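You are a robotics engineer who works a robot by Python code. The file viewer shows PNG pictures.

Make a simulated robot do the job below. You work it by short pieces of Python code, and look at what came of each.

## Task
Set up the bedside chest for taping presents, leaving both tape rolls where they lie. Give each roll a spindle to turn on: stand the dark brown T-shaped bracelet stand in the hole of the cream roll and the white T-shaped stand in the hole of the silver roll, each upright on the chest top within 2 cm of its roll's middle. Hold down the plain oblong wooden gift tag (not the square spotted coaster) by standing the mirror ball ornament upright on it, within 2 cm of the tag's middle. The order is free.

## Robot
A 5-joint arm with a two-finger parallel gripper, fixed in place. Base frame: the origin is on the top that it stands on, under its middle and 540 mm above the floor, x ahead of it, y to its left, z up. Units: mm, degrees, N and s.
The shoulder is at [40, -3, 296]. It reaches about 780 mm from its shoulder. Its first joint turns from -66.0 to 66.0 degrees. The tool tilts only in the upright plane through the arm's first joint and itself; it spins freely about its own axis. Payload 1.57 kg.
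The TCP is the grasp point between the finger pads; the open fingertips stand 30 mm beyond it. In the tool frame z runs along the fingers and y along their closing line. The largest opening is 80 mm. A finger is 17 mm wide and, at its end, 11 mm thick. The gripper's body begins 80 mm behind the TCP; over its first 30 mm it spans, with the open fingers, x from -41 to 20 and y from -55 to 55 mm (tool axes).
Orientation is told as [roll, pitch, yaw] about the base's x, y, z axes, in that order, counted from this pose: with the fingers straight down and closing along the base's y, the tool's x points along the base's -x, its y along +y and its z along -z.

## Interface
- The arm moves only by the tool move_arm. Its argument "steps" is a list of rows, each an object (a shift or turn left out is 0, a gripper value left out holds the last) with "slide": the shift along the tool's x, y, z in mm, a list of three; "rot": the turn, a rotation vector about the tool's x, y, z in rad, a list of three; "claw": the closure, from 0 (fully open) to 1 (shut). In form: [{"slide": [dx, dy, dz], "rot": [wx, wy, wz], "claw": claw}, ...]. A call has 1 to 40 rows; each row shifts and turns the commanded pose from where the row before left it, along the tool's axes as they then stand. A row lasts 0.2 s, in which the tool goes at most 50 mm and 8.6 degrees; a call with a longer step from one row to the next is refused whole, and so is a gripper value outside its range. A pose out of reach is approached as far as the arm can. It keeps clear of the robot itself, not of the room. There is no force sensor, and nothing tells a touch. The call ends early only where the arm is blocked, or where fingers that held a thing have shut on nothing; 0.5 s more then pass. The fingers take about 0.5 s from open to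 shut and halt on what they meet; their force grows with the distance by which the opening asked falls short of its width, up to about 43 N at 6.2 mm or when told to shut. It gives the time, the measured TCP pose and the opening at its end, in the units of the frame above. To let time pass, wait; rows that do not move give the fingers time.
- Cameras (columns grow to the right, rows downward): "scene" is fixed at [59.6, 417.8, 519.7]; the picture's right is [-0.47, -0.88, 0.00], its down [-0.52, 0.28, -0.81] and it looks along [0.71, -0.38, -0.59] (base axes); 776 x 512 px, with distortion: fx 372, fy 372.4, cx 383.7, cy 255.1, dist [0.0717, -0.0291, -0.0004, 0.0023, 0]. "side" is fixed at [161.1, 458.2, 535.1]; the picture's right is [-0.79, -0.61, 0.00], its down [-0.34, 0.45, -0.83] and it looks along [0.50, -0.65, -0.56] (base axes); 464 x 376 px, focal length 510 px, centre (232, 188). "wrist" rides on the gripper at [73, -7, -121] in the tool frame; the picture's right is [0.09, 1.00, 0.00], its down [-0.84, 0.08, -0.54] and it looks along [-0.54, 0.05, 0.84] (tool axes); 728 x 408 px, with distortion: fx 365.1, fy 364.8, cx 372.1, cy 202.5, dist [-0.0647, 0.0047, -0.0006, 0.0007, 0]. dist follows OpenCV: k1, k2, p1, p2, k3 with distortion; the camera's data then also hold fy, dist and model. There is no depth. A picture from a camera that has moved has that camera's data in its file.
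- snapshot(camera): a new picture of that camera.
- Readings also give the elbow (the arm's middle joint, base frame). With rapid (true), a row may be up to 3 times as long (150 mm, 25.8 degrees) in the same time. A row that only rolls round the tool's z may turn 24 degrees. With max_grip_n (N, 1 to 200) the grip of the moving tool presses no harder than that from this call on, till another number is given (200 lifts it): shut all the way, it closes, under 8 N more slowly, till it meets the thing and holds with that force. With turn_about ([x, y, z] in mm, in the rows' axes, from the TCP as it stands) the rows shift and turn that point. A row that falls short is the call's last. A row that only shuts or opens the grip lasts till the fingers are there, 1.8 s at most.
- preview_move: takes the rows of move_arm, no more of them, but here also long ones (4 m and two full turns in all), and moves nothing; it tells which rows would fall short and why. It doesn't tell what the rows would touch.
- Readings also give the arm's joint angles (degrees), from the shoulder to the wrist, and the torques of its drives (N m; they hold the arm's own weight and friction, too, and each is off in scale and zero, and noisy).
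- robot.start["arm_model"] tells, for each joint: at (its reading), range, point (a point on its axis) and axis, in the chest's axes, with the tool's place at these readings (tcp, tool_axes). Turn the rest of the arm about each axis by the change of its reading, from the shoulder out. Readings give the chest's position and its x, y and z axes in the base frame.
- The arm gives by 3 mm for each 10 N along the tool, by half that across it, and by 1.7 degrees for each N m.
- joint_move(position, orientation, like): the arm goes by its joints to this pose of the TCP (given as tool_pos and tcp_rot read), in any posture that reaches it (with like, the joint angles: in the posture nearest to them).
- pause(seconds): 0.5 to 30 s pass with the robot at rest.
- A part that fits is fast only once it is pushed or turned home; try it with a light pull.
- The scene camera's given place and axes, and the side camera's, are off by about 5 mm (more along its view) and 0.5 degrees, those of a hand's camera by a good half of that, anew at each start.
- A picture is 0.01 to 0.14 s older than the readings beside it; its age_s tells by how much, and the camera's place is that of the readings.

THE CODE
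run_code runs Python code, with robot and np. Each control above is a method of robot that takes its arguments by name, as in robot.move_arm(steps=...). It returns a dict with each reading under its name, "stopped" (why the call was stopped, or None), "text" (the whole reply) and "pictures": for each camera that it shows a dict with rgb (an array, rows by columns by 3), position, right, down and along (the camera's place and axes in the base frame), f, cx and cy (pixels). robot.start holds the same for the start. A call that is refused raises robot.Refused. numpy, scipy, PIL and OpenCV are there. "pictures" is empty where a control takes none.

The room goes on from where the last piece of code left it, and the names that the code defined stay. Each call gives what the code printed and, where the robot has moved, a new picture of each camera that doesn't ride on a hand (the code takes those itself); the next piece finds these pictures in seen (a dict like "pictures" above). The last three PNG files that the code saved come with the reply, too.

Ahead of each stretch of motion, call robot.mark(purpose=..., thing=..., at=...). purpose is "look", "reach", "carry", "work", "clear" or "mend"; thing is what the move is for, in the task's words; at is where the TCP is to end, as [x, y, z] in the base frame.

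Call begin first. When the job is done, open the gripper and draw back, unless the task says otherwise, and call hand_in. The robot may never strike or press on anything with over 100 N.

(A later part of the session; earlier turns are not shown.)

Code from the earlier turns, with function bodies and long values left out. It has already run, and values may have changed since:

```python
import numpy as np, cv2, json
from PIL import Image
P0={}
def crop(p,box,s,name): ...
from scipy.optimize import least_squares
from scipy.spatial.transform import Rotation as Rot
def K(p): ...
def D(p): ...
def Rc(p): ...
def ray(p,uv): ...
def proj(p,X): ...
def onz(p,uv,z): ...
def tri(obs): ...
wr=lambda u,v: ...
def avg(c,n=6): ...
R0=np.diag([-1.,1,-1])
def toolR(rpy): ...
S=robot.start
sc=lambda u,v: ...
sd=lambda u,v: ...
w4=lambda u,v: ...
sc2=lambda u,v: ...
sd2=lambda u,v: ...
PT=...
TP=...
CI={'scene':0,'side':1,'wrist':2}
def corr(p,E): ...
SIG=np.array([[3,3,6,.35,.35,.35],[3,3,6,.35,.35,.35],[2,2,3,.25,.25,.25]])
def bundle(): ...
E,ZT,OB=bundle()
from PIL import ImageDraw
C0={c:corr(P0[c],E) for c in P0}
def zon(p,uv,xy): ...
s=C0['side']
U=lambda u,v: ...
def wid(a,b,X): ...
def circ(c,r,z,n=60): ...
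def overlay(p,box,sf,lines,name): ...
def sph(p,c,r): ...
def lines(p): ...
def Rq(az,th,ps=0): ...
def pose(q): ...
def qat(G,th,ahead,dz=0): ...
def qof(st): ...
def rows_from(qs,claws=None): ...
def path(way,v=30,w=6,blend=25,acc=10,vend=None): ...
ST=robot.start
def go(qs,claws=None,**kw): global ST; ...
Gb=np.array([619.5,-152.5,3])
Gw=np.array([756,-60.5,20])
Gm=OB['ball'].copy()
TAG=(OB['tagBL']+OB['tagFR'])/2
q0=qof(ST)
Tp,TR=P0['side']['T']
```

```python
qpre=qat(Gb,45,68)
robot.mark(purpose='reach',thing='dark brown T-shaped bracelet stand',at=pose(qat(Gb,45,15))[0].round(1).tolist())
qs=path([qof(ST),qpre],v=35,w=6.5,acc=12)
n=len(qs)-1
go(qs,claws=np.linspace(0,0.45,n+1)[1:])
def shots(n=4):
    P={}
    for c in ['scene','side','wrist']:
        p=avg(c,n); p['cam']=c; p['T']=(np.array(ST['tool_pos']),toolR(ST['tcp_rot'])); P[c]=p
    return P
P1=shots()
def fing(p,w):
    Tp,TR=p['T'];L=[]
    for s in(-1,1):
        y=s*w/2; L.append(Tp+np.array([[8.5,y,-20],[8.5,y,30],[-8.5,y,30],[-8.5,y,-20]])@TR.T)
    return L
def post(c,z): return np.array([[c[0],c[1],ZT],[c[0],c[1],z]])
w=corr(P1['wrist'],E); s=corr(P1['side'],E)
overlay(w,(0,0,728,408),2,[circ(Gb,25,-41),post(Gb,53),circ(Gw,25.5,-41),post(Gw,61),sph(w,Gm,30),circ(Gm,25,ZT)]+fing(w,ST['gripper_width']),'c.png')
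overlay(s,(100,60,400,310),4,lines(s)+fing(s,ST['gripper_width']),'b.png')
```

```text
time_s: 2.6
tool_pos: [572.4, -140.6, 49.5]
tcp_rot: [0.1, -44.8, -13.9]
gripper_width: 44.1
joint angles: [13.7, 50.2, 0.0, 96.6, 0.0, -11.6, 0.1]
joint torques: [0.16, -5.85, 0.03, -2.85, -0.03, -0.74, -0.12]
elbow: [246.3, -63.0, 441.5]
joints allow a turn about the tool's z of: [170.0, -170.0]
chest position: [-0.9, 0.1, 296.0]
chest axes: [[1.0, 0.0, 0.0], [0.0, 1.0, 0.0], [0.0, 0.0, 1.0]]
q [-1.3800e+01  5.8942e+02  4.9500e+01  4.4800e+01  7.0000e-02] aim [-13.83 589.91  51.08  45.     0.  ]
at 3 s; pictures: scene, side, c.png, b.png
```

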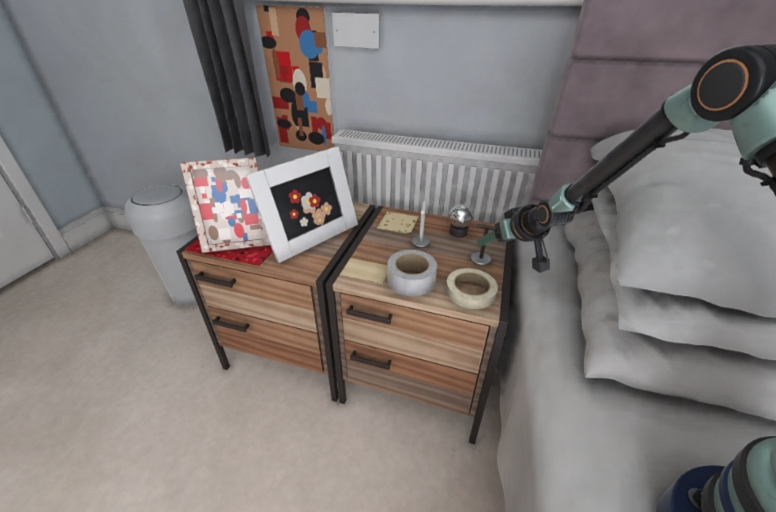

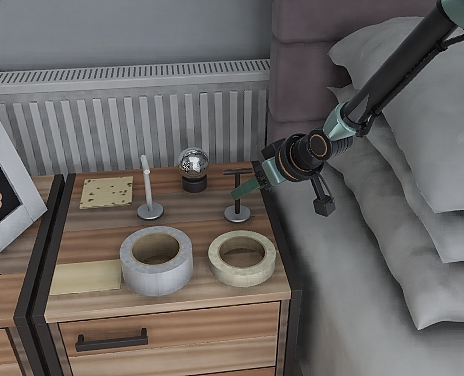

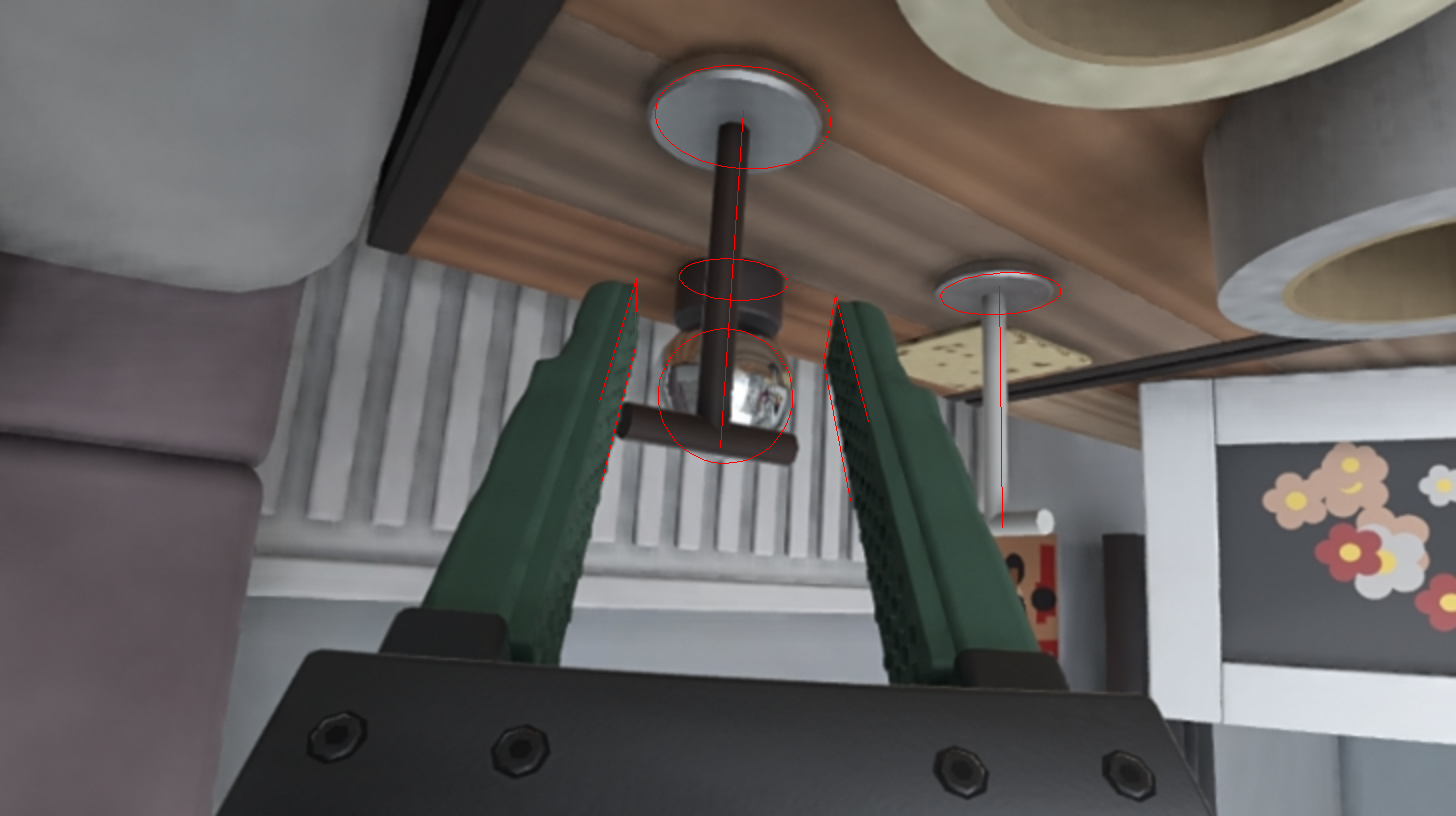

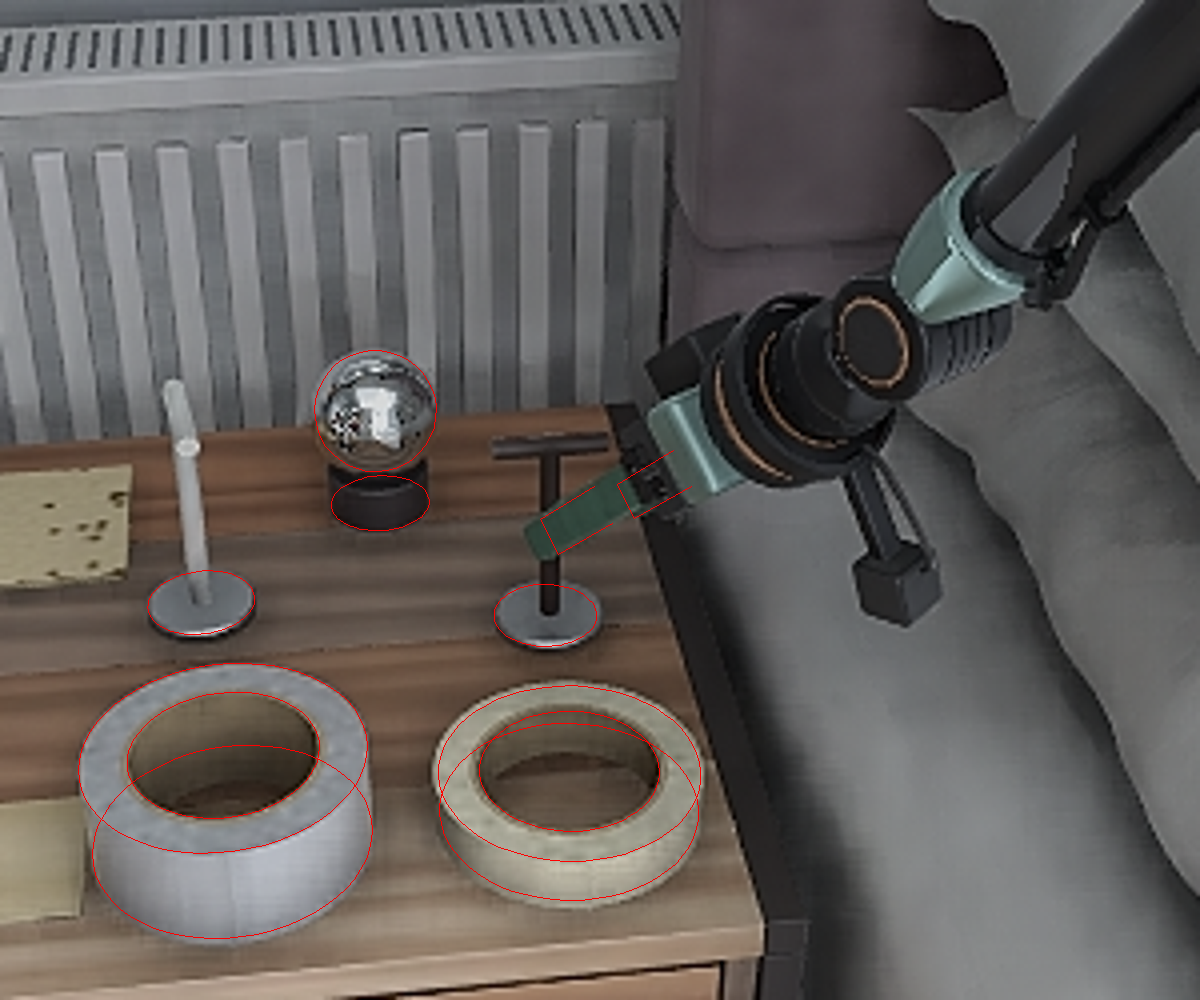

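```python
np.set_printoptions(suppress=True)
w1=lambda u,v:(P1['wrist'],np.array([u/2,v/2]))
PT['bbase']=([sc(966,468),sd(1037,415),w1(734,126)],5)
PT['wbase']=(PT['wbase'][0]+[w1(995,295)],5)
PT['ball'][0].append(w1(724,396))
PT['BR'][0].append(w1(408,254))
PT['coFR'][0].append(w1(996,320))
PT['coFL'][0].append(w1(1094,360))
PT['bbarL']=([sc(938,274),sd(966,211),w1(790,449)],None)
PT['bbarR']=([sc(1070,291),sd(1110,203),w1(625,421)],None)
PT['bbarM']=([sc(1002,282),sd(1038,207),w1(713,436)],None)
PT['wbarN']=([sc(618,194),sd(585,209),w1(1045,522)],None)
TP+=[([8.5,-22,30],w1(636,281)),([8.5,22,30],w1(837,300)),([-8.5,-22,30],w1(638,342)),([-8.5,22,30],w1(825,360))]
E,ZT,OB=bundle()
crop(P1['wrist'],(280,10,560,280),4,'c.png')
```

```text
[[-2.79 -2.31 -3.4  -0.32  0.16  0.31]
 [ 1.38 -0.99 -2.93 -0.15  0.23 -0.19]
 [ 1.89 -3.22 -0.35  0.35 -0.03 -0.11]] zt -48.3 0.9 cost 24.701748690768444
cream [537.9 -56.7 -25.8] [1.5 0.9 1.7] r 541.0 [[-0.0, 0.4], [0.5, 0.1], [0.0, 0.5]]
silver [637.4  42.   -1.6] [1.7 0.8 1.4] r 639.0 [[0.1, 0.2], [0.0, -0.0], [0.0, 0.1]]
wbase [760.5 -62.  -43. ] [2.  0.7 1. ] r 763.0 [[-0.1, -0.3], [-0.1, -0.4], [-0.2, 0.1], [0.2, -0.7]]
bbase [ 624.2 -156.4  -43.3] [1.5 0.6 1. ] r 644.0 [[0.1, -0.1], [-0.2, -0.1], [0.0, -0.1]]
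ball [ 751.  -181.5    9.2] [2.  0.8 0.8] r 773.0 [[-0.0, -0.0], [0.3, -0.1], [-0.1, 0.2], [0.1, -0.1]]
bbarL [ 641.3 -137.3   49.6] [1.6 0.4 0.5] r 656.0 [[-0.0, -0.3], [-0.0, 0.6], [-0.1, 0.1]]
FR [438.3 -50.9 -48.3] [1.  0.9 1.1] r 441.0 [[0.0, -0.2], [0.3, 0.5], [-0.0, 0.2]]
FL [704.  215.4 -48.3] [2.2 1.5 1.1] r 736.0 [[0.3, 0.0], [-0.2, 0.1]]
BR [ 718.6 -331.   -48.3] [2.2 1.9 0.9] r 791.0 [[-0.3, -0.1], [0.1, -0.1], [-0.1, 0.0]]
BL [986.8 -64.2 -48.3] [3.8 1.9 1.1] r 989.0 [[0.3, -0.2], [-0.1, 0.2]]
tagBL [781.1 138.2 -46.4] [2.3 1.1 1.1] r 793.0 [[-0.4, 0.2], [0.1, -0.4], [0.1, -0.1]]
tagFL [730.9 187.  -46.3] [2.3 1.5 1.1] r 754.0 [[0.0, -0.1], [0.0, 0.0]]
tagFR [654.5 110.9 -46.3] [1.9 1.4 1.1] r 664.0 [[-0.3, 0.2], [0.1, -0.2]]
coFR [805.3 -55.1 -45.2] [2.3 0.8 1. ] r 807.0 [[-0.7, 0.6], [-0.1, 0.3], [-0.1, -0.7], [-0.2, 0.6]]
coFL [876.8  12.6 -46.1] [2.5 1.  1.1] r 877.0 [[0.2, -0.1], [0.1, -0.3], [0.2, 0.2]]
coBL [949.5 -58.2 -45.3] [3.6 1.8 1.1] r 951.0 [[0.0, -0.5], [0.0, 0.2]]
coBR [ 878.6 -128.5  -45.3] [3.1 1.8 1.1] r 888.0 [[0.0, 0.3], [-0.1, -0.2]]
bbarR [ 604.8 -173.7   49.8] [1.8 0.7 0.5] r 629.0 [[0.2, 0.2], [-0.2, 0.0], [-0.0, 0.0]]
bbarM [ 623.5 -155.7   49.6] [1.7 0.5 0.5] r 643.0 [[0.2, -0.0], [-0.2, 0.2], [-0.0, 0.0]]
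wbarN [739.8 -47.2  59.8] [1.6 0.6 0.6] r 741.0 [[-0.1, 0.0], [0.1, -0.2], [0.0, -0.0]]
[[0.7, -1.2], [0.8, 1.5], [0.1, -2.0], [-0.2, 0.5], [-0.5, -0.5], [0.5, 0.0], [-0.7, -0.8], [-0.1, -0.4], [0.9, -1.1], [-0.8, -2.3], [-0.6, 2.2], [-0.5, 0.6]]
at 3 s; pictures: c.png
```

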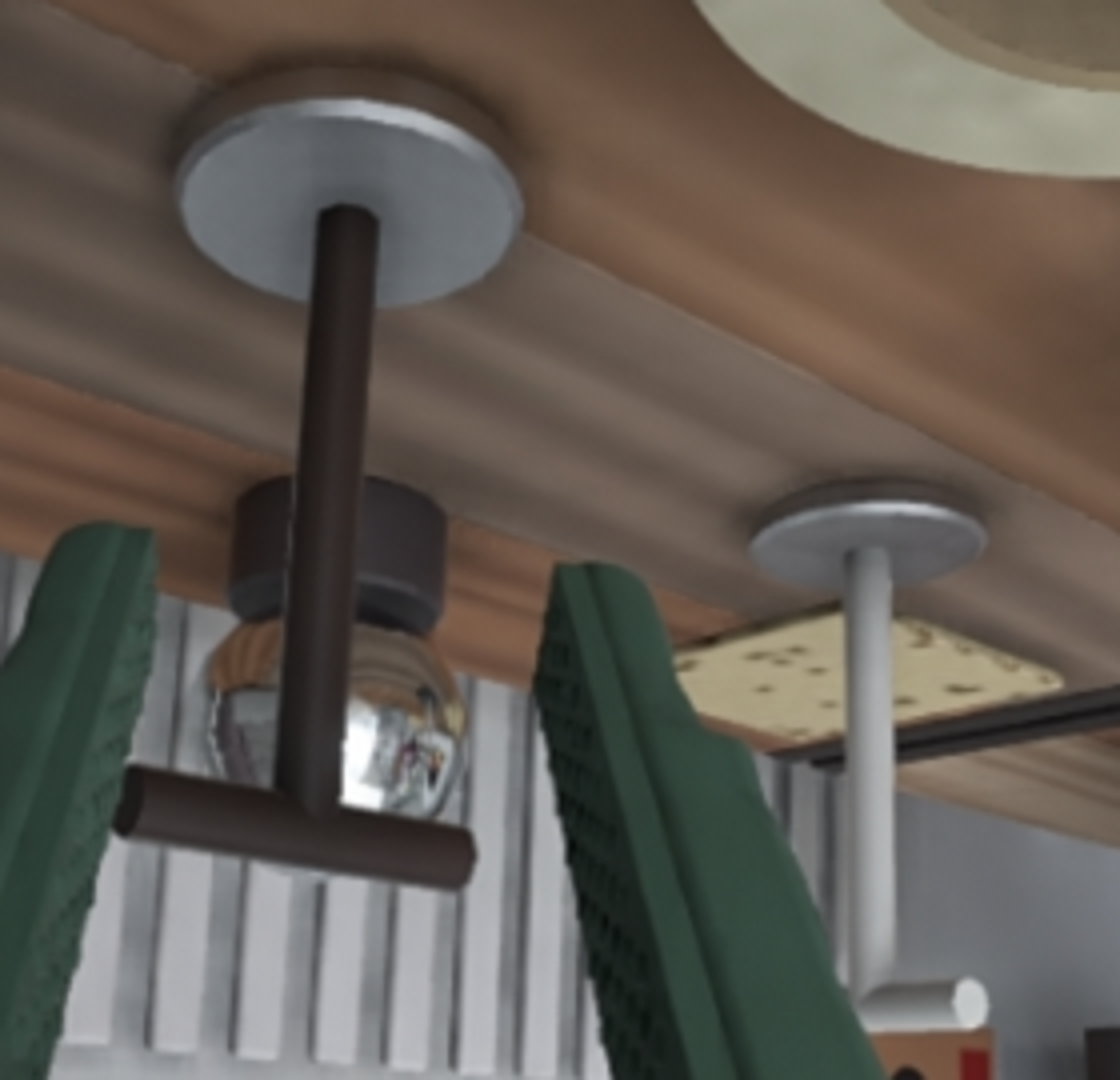

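```python
Gb=np.array([623.9,-156.1,0.5])
qg=qat(Gb,45,15)
robot.mark(purpose='reach',thing='dark brown T-shaped bracelet stand',at=pose(qg)[0].round(1).tolist())
qs=path([qof(ST),qg],v=20,acc=8,vend=5)
n=len(qs)-1
qs=np.vstack([qs,qs[-1]])
go(qs,claws=list(np.linspace(0.45,0.65,n+1)[1:])+[1.0],max_grip_n=22)
QB=qof(ST)
P2=shots()
w=corr(P2['wrist'],E); s=corr(P2['side'],E)
overlay(w,(0,0,728,408),2,[circ(Gb,25,-43),post(Gb,50)]+fing(w,ST['gripper_width']),'c.png')
overlay(s,(150,110,350,300),5,[circ(Gb,25,-43),post(Gb,50)],'b.png')
```

```text
time_s: 5.6
tool_pos: [614.9, -153.3, 10.7]
tcp_rot: [-0.2, -45.2, -13.7]
gripper_width: 8.9
joint angles: [14.0, 63.3, 0.0, 79.9, 0.0, -8.3, -0.2]
joint torques: [-0.34, -6.09, -0.03, -3.07, -0.01, -0.67, -0.05]
elbow: [272.4, -68.3, 390.0]
joints allow a turn about the tool's z of: [170.0, -170.0]
chest position: [-0.9, 0.1, 296.0]
chest axes: [[1.0, 0.0, 0.0], [0.0, 1.0, 0.0], [0.0, 0.0, 1.0]]
q [-14.   633.72  10.7   45.2   -0.21] aim [-14.05 632.53  11.11  45.     0.  ]
at 6 s; pictures: scene, side, c.png, b.png
```

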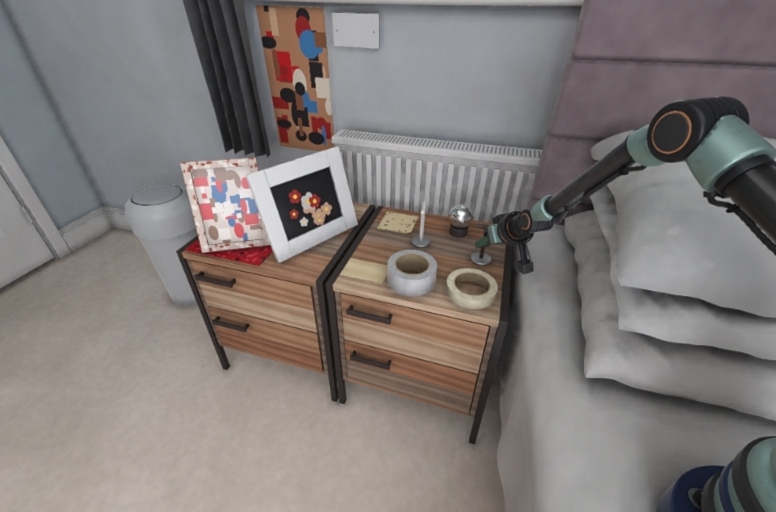

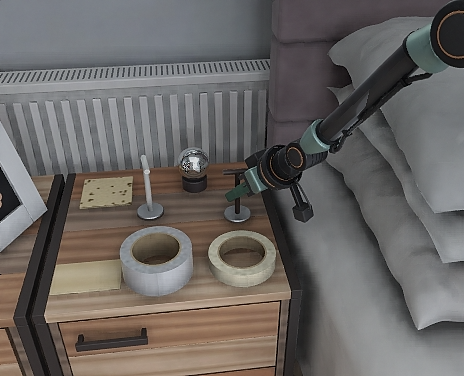

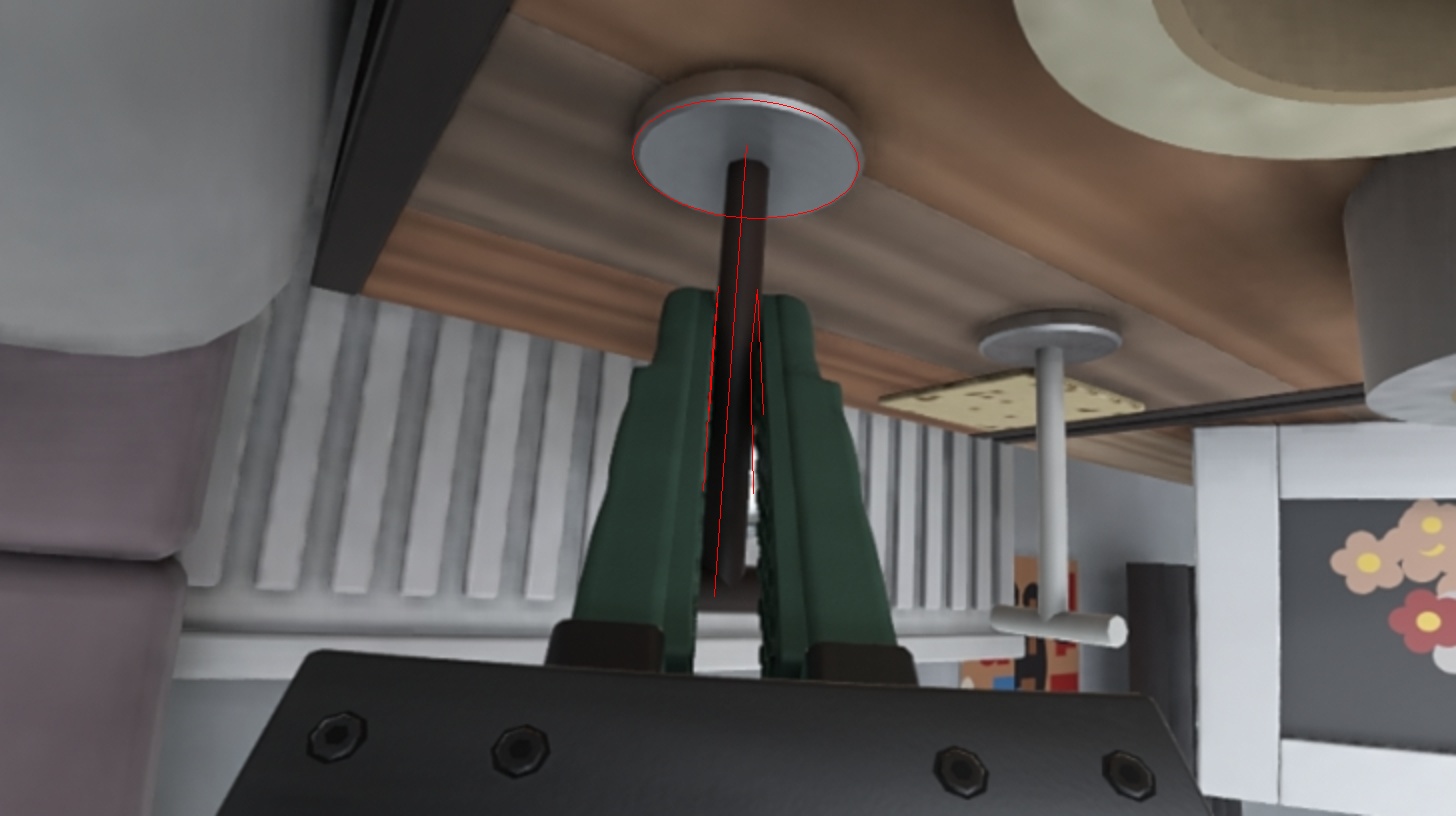

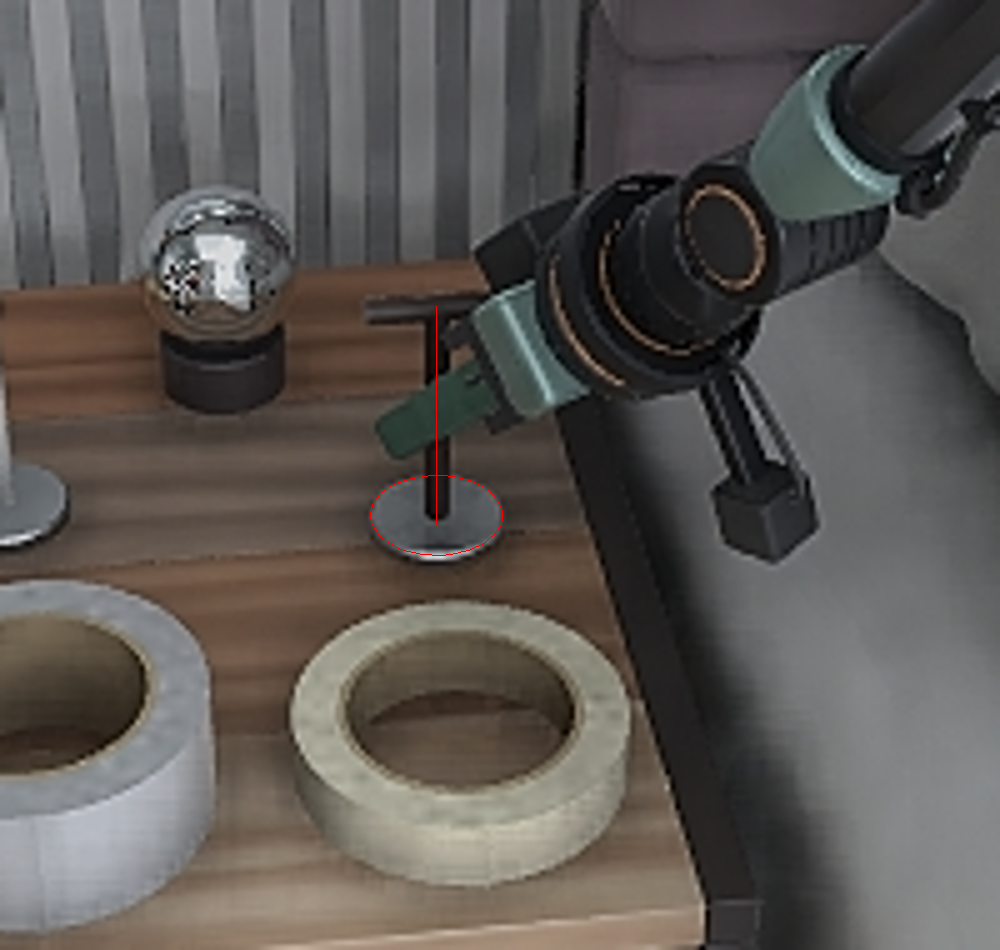

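```python
def polar(X): return np.degrees(np.arctan2(X[1],X[0])),np.hypot(X[0],X[1])
offb=polar(Gb)[1]-QB[1]
az,r=polar(OB['cream'])
qpl=np.array([az,r-offb-1.5,QB[2],QB[3],0])
up=lambda q,h:q+np.array([0,0,h,0,0])
robot.mark(purpose='carry',thing='dark brown T-shaped bracelet stand',at=pose(qpl)[0].round(1).tolist())
qs=path([QB,up(QB,58),up(qpl,58),up(qpl,36)],v=28,acc=9,blend=[35,20])
go(qs)
P3=shots()
w=corr(P3['wrist'],E); s=corr(P3['side'],E)
def held(Pg,Pn,X):
    return Pn['wrist']['T'][0]+(np.atleast_2d(X)-Pg['wrist']['T'][0])@Pg['wrist']['T'][1]@Pn['wrist']['T'][1].T
L=[held(P2,P3,circ(Gb,25,-43)),held(P2,P3,post(Gb,50)),circ(OB['cream'],38,OB['cream'][2]),circ(OB['cream'],56.3,OB['cream'][2])]
overlay(w,(0,0,728,408),2,L,'c.png')
overlay(s,(150,110,350,300),5,L,'b.png')
```

```text
time_s: 8.0
tool_pos: [525.2, -57.2, 45.9]
tcp_rot: [0.2, -44.9, -6.3]
gripper_width: 8.9
joint angles: [6.1, 43.5, 0.0, 113.0, 0.0, -21.5, 0.2]
joint torques: [-0.06, -5.28, -0.01, -2.71, -0.04, -0.79, -0.08]
elbow: [234.2, -24.6, 465.9]
joints allow a turn about the tool's z of: [170.0, -170.0]
chest position: [-0.9, 0.1, 296.0]
chest axes: [[1.0, 0.0, 0.0], [0.0, 1.0, 0.0], [0.0, 0.0, 1.0]]
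q [ -6.22 528.31  45.9   44.9    0.06] aim [ -6.02 529.96  46.7   45.2    0.  ]
at 8 s; pictures: scene, side, c.png, b.png
```

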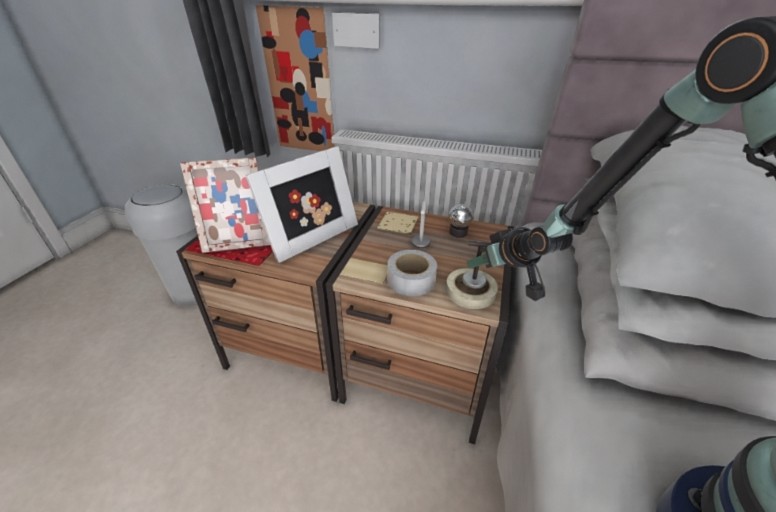

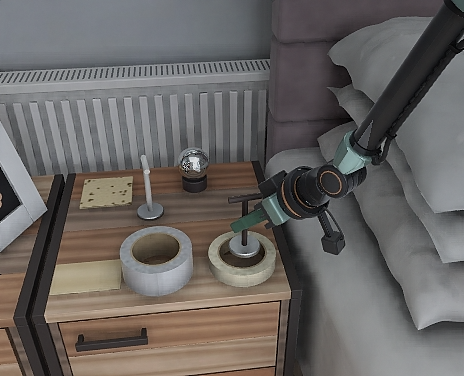

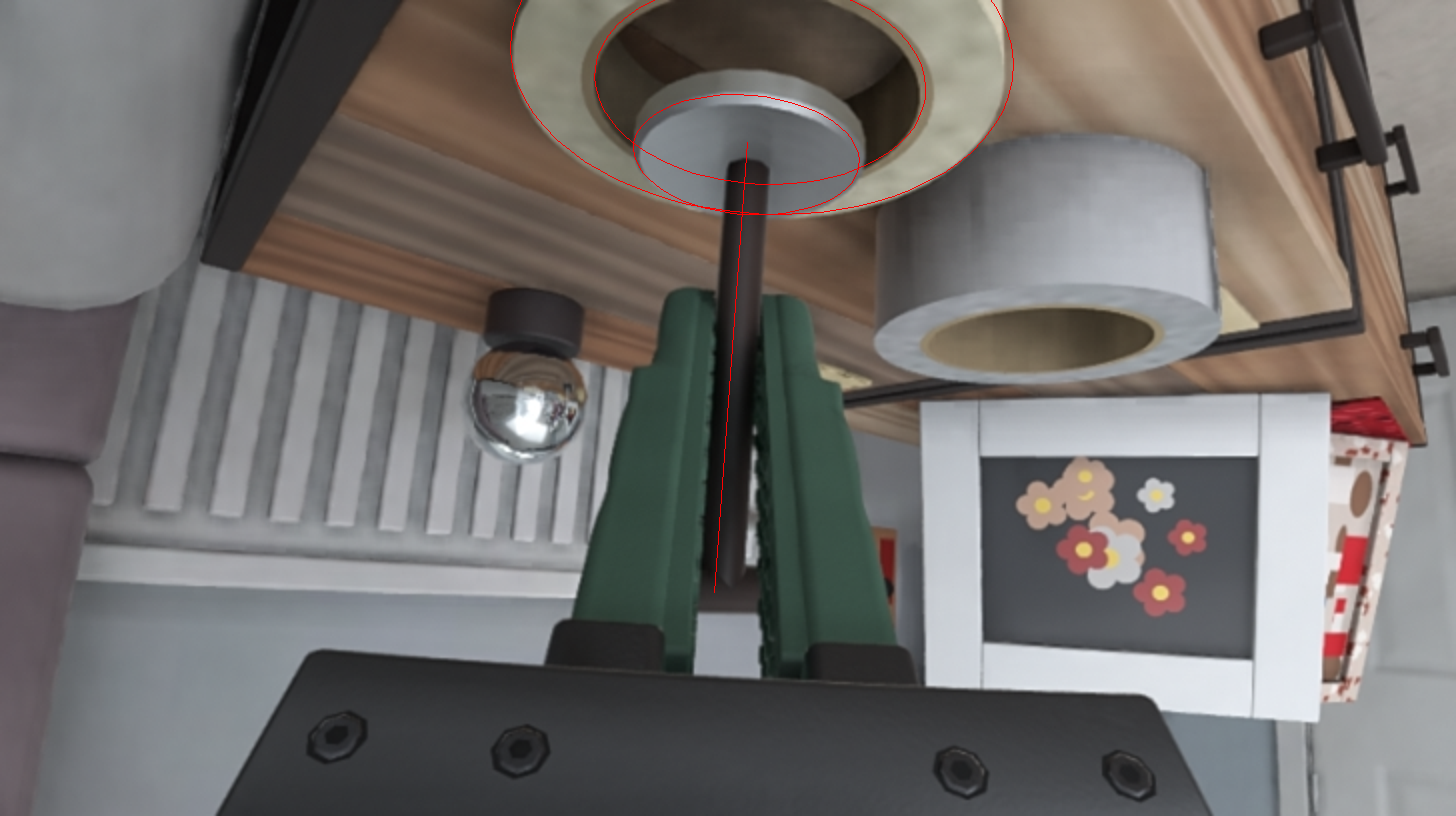

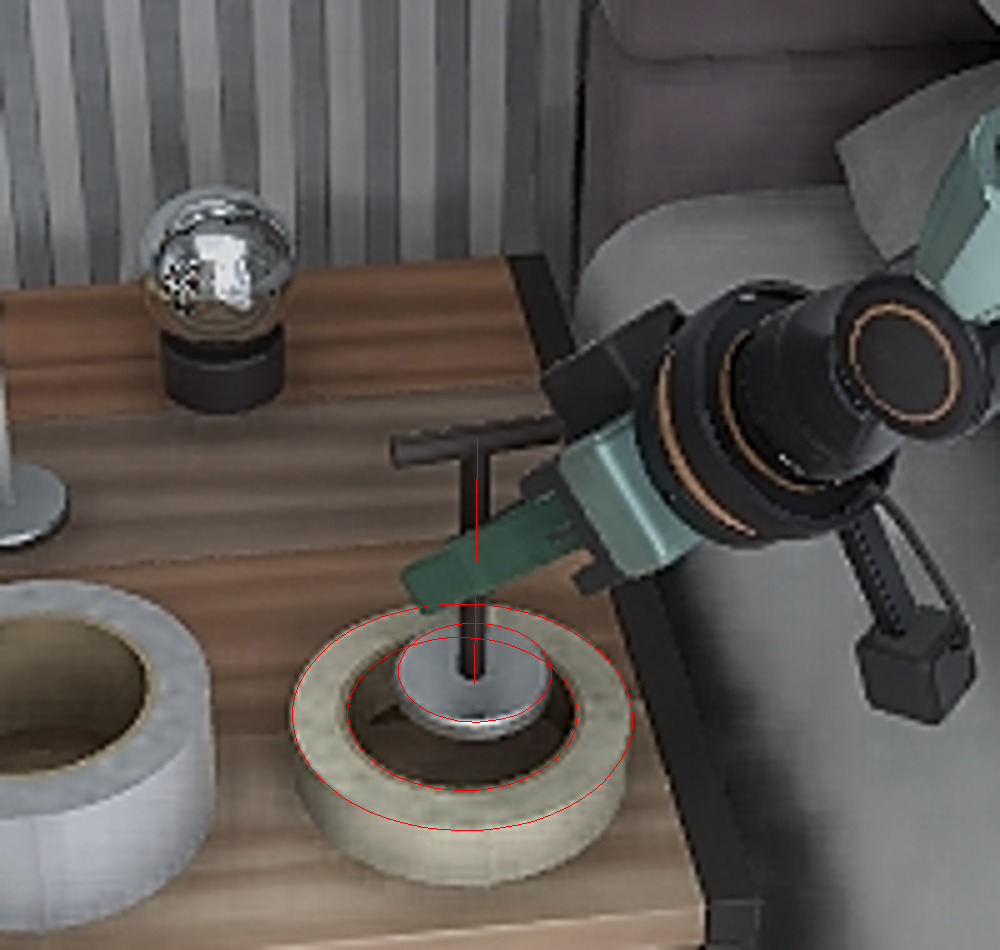

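```python
qpl=np.array([-6.08,529.5,QB[2]-0.6,45.1,0])
robot.mark(purpose='carry',thing='dark brown T-shaped bracelet stand',at=pose(qpl)[0].round(1).tolist())
go(path([qof(ST),qpl],v=14,acc=7,vend=2.5))
P4=shots()
w=corr(P4['wrist'],E); s=corr(P4['side'],E)
L=[held(P2,P4,circ(Gb,25,-43)),held(P2,P4,post(Gb,50)),circ(OB['cream'],38,OB['cream'][2]),circ(OB['cream'],56.3,OB['cream'][2]),circ(OB['silver'],38,OB['silver'][2]),circ(OB['silver'],57.3,OB['silver'][2])]
overlay(w,(0,0,728,408),2,L+[sph(w,OB['ball'],30)],'c.png')
overlay(s,(150,110,350,300),5,L,'b.png')
```

```text
time_s: 9.8
tool_pos: [527.4, -54.8, 10.5]
tcp_rot: [0.2, -45.4, -6.2]
gripper_width: 8.9
joint angles: [5.9, 50.8, 0.0, 109.9, 0.0, -26.1, 0.2]
joint torques: [-0.19, -5.24, 0.01, -2.48, -0.02, -1.01, -0.06]
elbow: [252.5, -22.8, 438.8]
joints allow a turn about the tool's z of: [170.0, -170.0]
chest position: [-0.9, 0.1, 296.0]
chest axes: [[1.0, 0.0, 0.0], [0.0, 1.0, 0.0], [0.0, 0.0, 1.0]]
q [ -5.93 530.24  10.5   45.4    0.19] aim [ -6.08 529.5   10.1   45.1    0.  ]
at 10 s; pictures: scene, side, c.png, b.png
```

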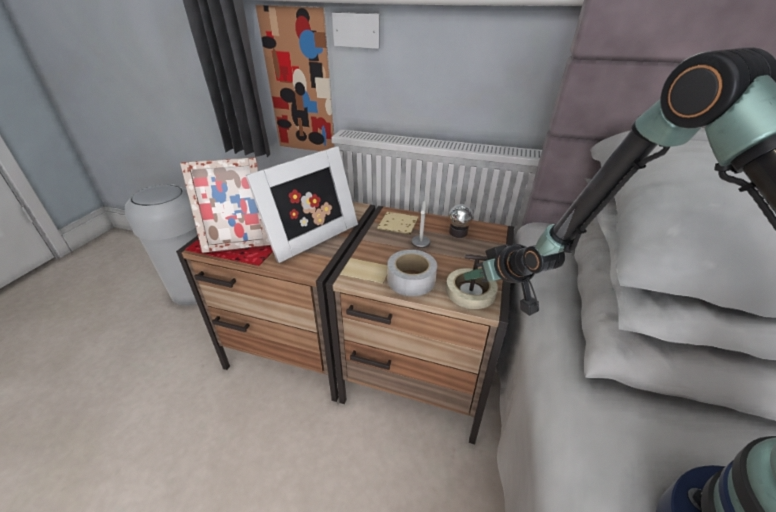

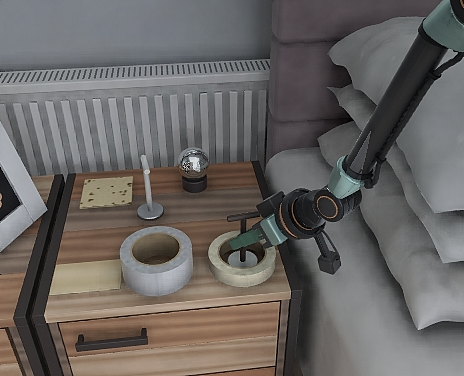

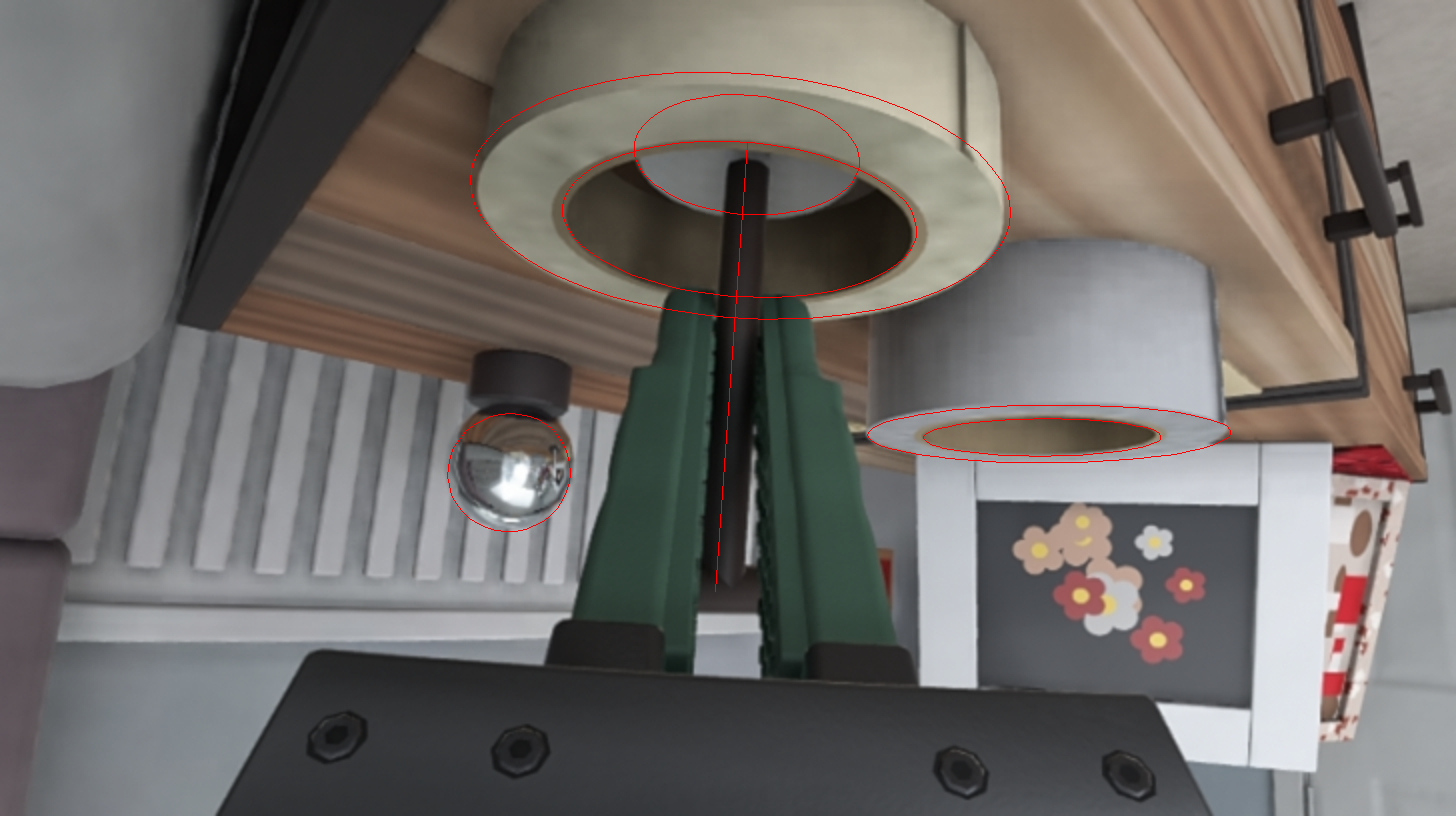

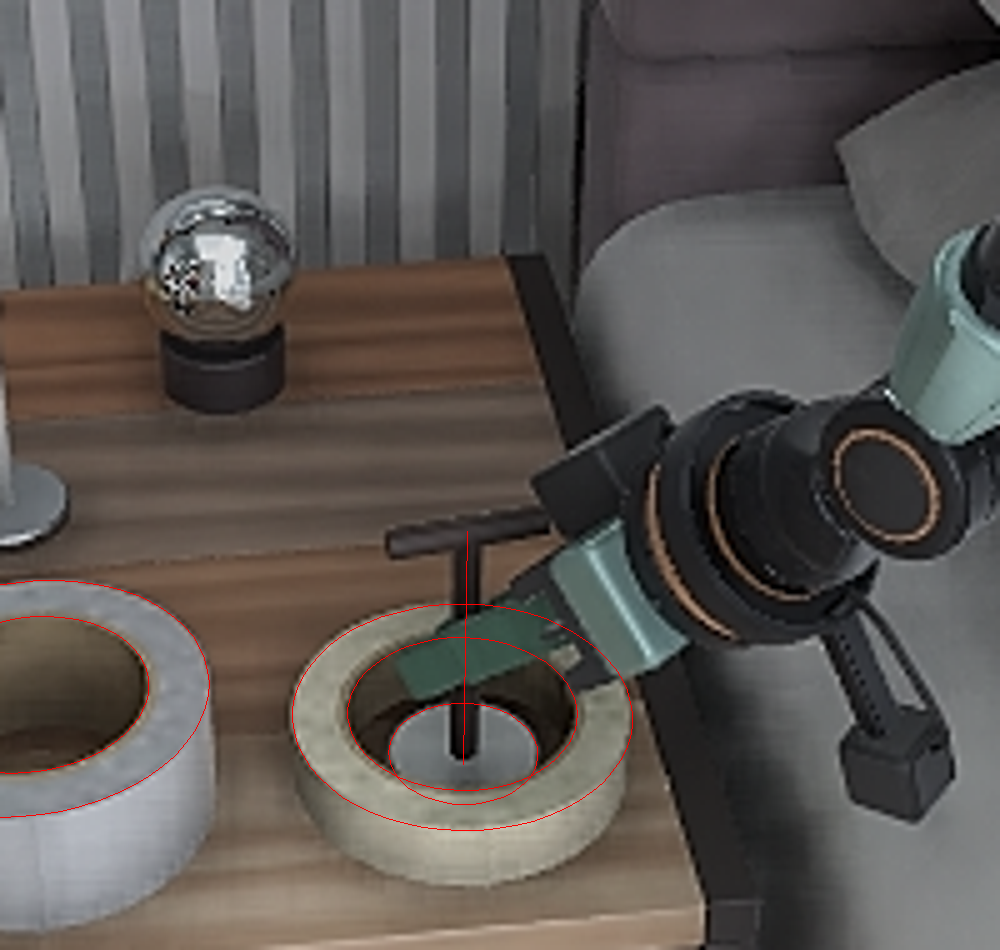

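```python
def boxpts(x,y,z,st=4):
    g=[np.linspace(a,b,int(np.ceil((b-a)/st))+1) for a,b in (x,y,z)]
    P=np.stack(np.meshgrid(*g,indexing='ij'),-1); m=np.ones(P.shape[:3],bool); m[1:-1,1:-1,1:-1]=False; return P[m]
t=np.linspace(0,2*np.pi,50)
FIX={'body':boxpts((-41,20),(-57,57),(-122,-80)),'flange':np.vstack([np.c_[40*np.cos(t),40*np.sin(t),np.full(50,z)] for z in np.arange(-160,-114,5)]),
'wrist':boxpts((-30,30),(-42,42),(-245,-160),6),'cam':np.vstack([boxpts((62,98),(-22,8),(-156,-115)),boxpts((30,75),(-14,2),(-160,-130))])}
def hand(w):
    H=dict(FIX); f=np.vstack([boxpts((-8.5,8.5),(w/2,w/2+11),(5,30),3),boxpts((-10.5,10.5),(w/2,w/2+16),(-80,5),3)])
    H['fing']=np.vstack([f,f*[1,-1,1]]); return H
def cap(a,b,r):
    a=np.array(a,float);b=np.array(b,float)
    return lambda P:np.linalg.norm(P-a-np.clip((P-a)@(b-a)/((b-a)@(b-a)+1e-9),0,1)[:,None]*(b-a),axis=1)-r
def ring(c,ri,ro,zt):
    def f(P):
        r=np.hypot(P[:,0]-c[0],P[:,1]-c[1]); dr=np.maximum(ri-r,r-ro); dz=P[:,2]-zt
        return np.hypot(np.maximum(dr,0),np.maximum(dz,0))+np.minimum(np.maximum(dr,dz),0)
    return f
def stand(n,c,zb,ang,r):
    d=25.5*np.array([np.cos(np.radians(ang)),np.sin(np.radians(ang)),0]);m=np.array([c[0],c[1],zb])
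    return {n+'post':cap([c[0],c[1],ZT],m,r),n+'bar':cap(m-d,m+d,r),n+'foot':ring(c,-1,26,-42)}
Gw=np.array([760.5,-62,20]);Gm=np.array([751,-181.5,8.8]);TAG=(OB['tagBL']+OB['tagFR'])/2
OBS={'cream':ring(OB['cream'],38,56.5,-25),'silver':ring(OB['silver'],38,57.5,-1.5),'ball':cap(Gm,Gm,30),'ballbase':ring(Gm,-1,25.5,-22),**stand('b',[536.8,-55.8],49.6,53,4.6),**stand('w',Gw,59.8,-36,5.2)}
def check(qs,ws,extra=None,lim=30):
    ws=np.broadcast_to(ws,len(qs)); best={}
    for i in range(len(qs)-1):
        for t in (0,.33,.67,1):
            q=qs[i]*(1-t)+qs[i+1]*t; p,R=pose(q); H=hand(ws[i]*(1-t)+ws[i+1]*t)
            if extra is not None: H['held']=extra
            for hn,P in H.items():
                W=p+P@R.T
                for on,f in OBS.items():
                    d=f(W).min()
                    if d<best.get((hn,on),(lim,))[0]: best[(hn,on)]=(round(float(d),1),round(i+t,1))
    print(len(qs)-1,'rows',sorted(best.items(),key=lambda x:x[1]))
def back(q,d): t=np.radians(q[3]); return q+np.array([0,-d*np.sin(t),d*np.cos(t),0,0])
qa=qof(ST); qb=back(qa,52)
check(path([qa,qb],v=22,acc=8),32)
qm=qat(Gm,64,17); qmpre=back(qm,55)
qs=path([qb,[-10.5,500,105,52,0],back(qm,170),qmpre],v=36,acc=11,blend=[45,60])
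n=len(qs)-1; ws=np.interp(np.arange(n+1),[0,3,n-2,n],[32,32,80,80])
check(qs,ws); check(path([qmpre,qm]),80)
c=corr(P0['scene'],E); print('frame',onz(c,(277,262),ZT).round(),onz(c,(357,224),ZT).round(),'tag',TAG.round(1))
```

```text
6 rows [(('fing', 'bbar'), (10.2, 0)), (('fing', 'bpost'), (11.3, 0)), (('fing', 'cream'), (12.9, 0)), (('fing', 'bfoot'), (25.3, 0))]
11 rows [(('fing', 'bbar'), (2.1, 1.7)), (('fing', 'bpost'), (11.9, 2)), (('fing', 'ball'), (28.0, 11))]
5 rows [(('fing', 'ball'), (10.0, 3.3)), (('fing', 'ballbase'), (23.2, 5)), (('cam', 'cream'), (27.6, 5))]
frame [854. 309. -48.] [930.  53. -48.] tag [717.8 124.5 -46.4]
at 10 s; pictures: none, as the robot has not moved
```

```python
qb=back(qa,62)
qs=path([qb,[-9,487,112,50,0],back(qm,175),qmpre],v=36,acc=11,blend=[42,60])
n=len(qs)-1; ws=np.interp(np.arange(n+1),[0,4,n-2,n],[32,32,80,80])
check(qs,ws); print(qs.round(1))
```

```text
12 rows [(('fing', 'bbar'), (8.5, 1.3)), (('fing', 'bpost'), (22.9, 1.7)), (('fing', 'ball'), (28.0, 12))]
[[ -5.9 486.1  54.   45.4   0.2]
 [ -6.2 486.2  58.9  45.8   0.2]
 [ -6.9 486.4  72.4  46.9   0.1]
 [ -8.2 490.6  93.5  49.1   0.1]
 [-10.  514.2 106.4  53.3   0. ]
 [-11.4 545.1 102.2  57.2   0. ]
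 [-12.4 576.2  95.6  60.5   0. ]
 [-13.2 607.5  86.1  62.7   0. ]
 [-13.5 638.5  73.8  63.9   0. ]
 [-13.6 667.9  59.9  64.    0. ]
 [-13.6 689.8  49.2  64.    0. ]
 [-13.6 703.1  42.7  64.    0. ]
 [-13.6 707.9  40.4  64.    0. ]]
at 10 s; pictures: none, as the robot has not moved
```

```python
qb=back(qa,66)
robot.mark(purpose='clear',thing='dark brown T-shaped bracelet stand',at=pose(qb)[0].round(1).tolist())
qs=path([qa,qb],v=24,acc=10); qs=np.vstack([qs[0],qs])
go(qs,claws=[0.6]+[None]*(len(qs)-2))
qs=path([qof(ST),[-8,474,112,48,0],back(qm,175),qmpre],v=36,acc=11,blend=[40,60])
n=len(qs)-1; ws=np.interp(np.arange(n+1),[0,4,n-2,n],[32,32,80,80])
check(qs,ws)
robot.mark(purpose='reach',thing='mirror ball ornament',at=pose(qm)[0].round(1).tolist())
go(qs,claws=1-ws[1:]/80)
P5=shots()
w=corr(P5['wrist'],E); s=corr(P5['side'],E)
overlay(w,(0,0,728,408),2,[sph(w,Gm,30),circ(Gm,25,-49),circ(Gw,25.5,-43),post(Gw,60)]+fing(w,80),'c.png')
overlay(s,(100,60,400,310),4,[sph(s,Gm,30)],'b.png')
```

```text
time_s: 11.9
tool_pos: [480.4, -48.2, 59.0]
tcp_rot: [0.2, -45.4, -6.2]
gripper_width: 31.6
joint angles: [5.9, 36.4, 0.0, 125.2, 0.0, -27.0, 0.2]
joint torques: [-0.14, -4.06, 0.02, -2.23, -0.03, -0.67, -0.05]
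elbow: [210.7, -21.3, 489.9]
joints allow a turn about the tool's z of: [170.0, -170.0]
chest position: [-0.9, 0.1, 296.0]
chest axes: [[1.0, 0.0, 0.0], [0.0, 1.0, 0.0], [0.0, 0.0, 1.0]]
q [ -5.73 482.81  59.    45.4    0.33] aim [ -5.93 483.25  56.84  45.4    0.19]
12 rows [(('fing', 'bbar'), (12.5, 0.7)), (('fing', 'ball'), (28.0, 12)), (('fing', 'bpost'), (28.1, 4.3))]
time_s: 14.7
tool_pos: [688.7, -168.0, 40.4]
tcp_rot: [-0.5, -64.0, -13.0]
gripper_width: 80.0
joint angles: [13.7, 74.5, 0.0, 63.2, 0.0, -21.7, -0.2]
joint torques: [0.19, -7.28, 0.09, -3.39, -0.03, -0.86, -0.08]
elbow: [289.8, -67.7, 341.9]
joints allow a turn about the tool's z of: [170.0, -170.0]
chest position: [-0.9, 0.1, 296.0]
chest axes: [[1.0, 0.0, 0.0], [0.0, 1.0, 0.0], [0.0, 0.0, 1.0]]
q [-13.71 708.89  40.4   64.    -0.31] aim [-13.59 707.91  40.36  64.     0.  ]
at 15 s; pictures: scene, side, c.png, b.png
```

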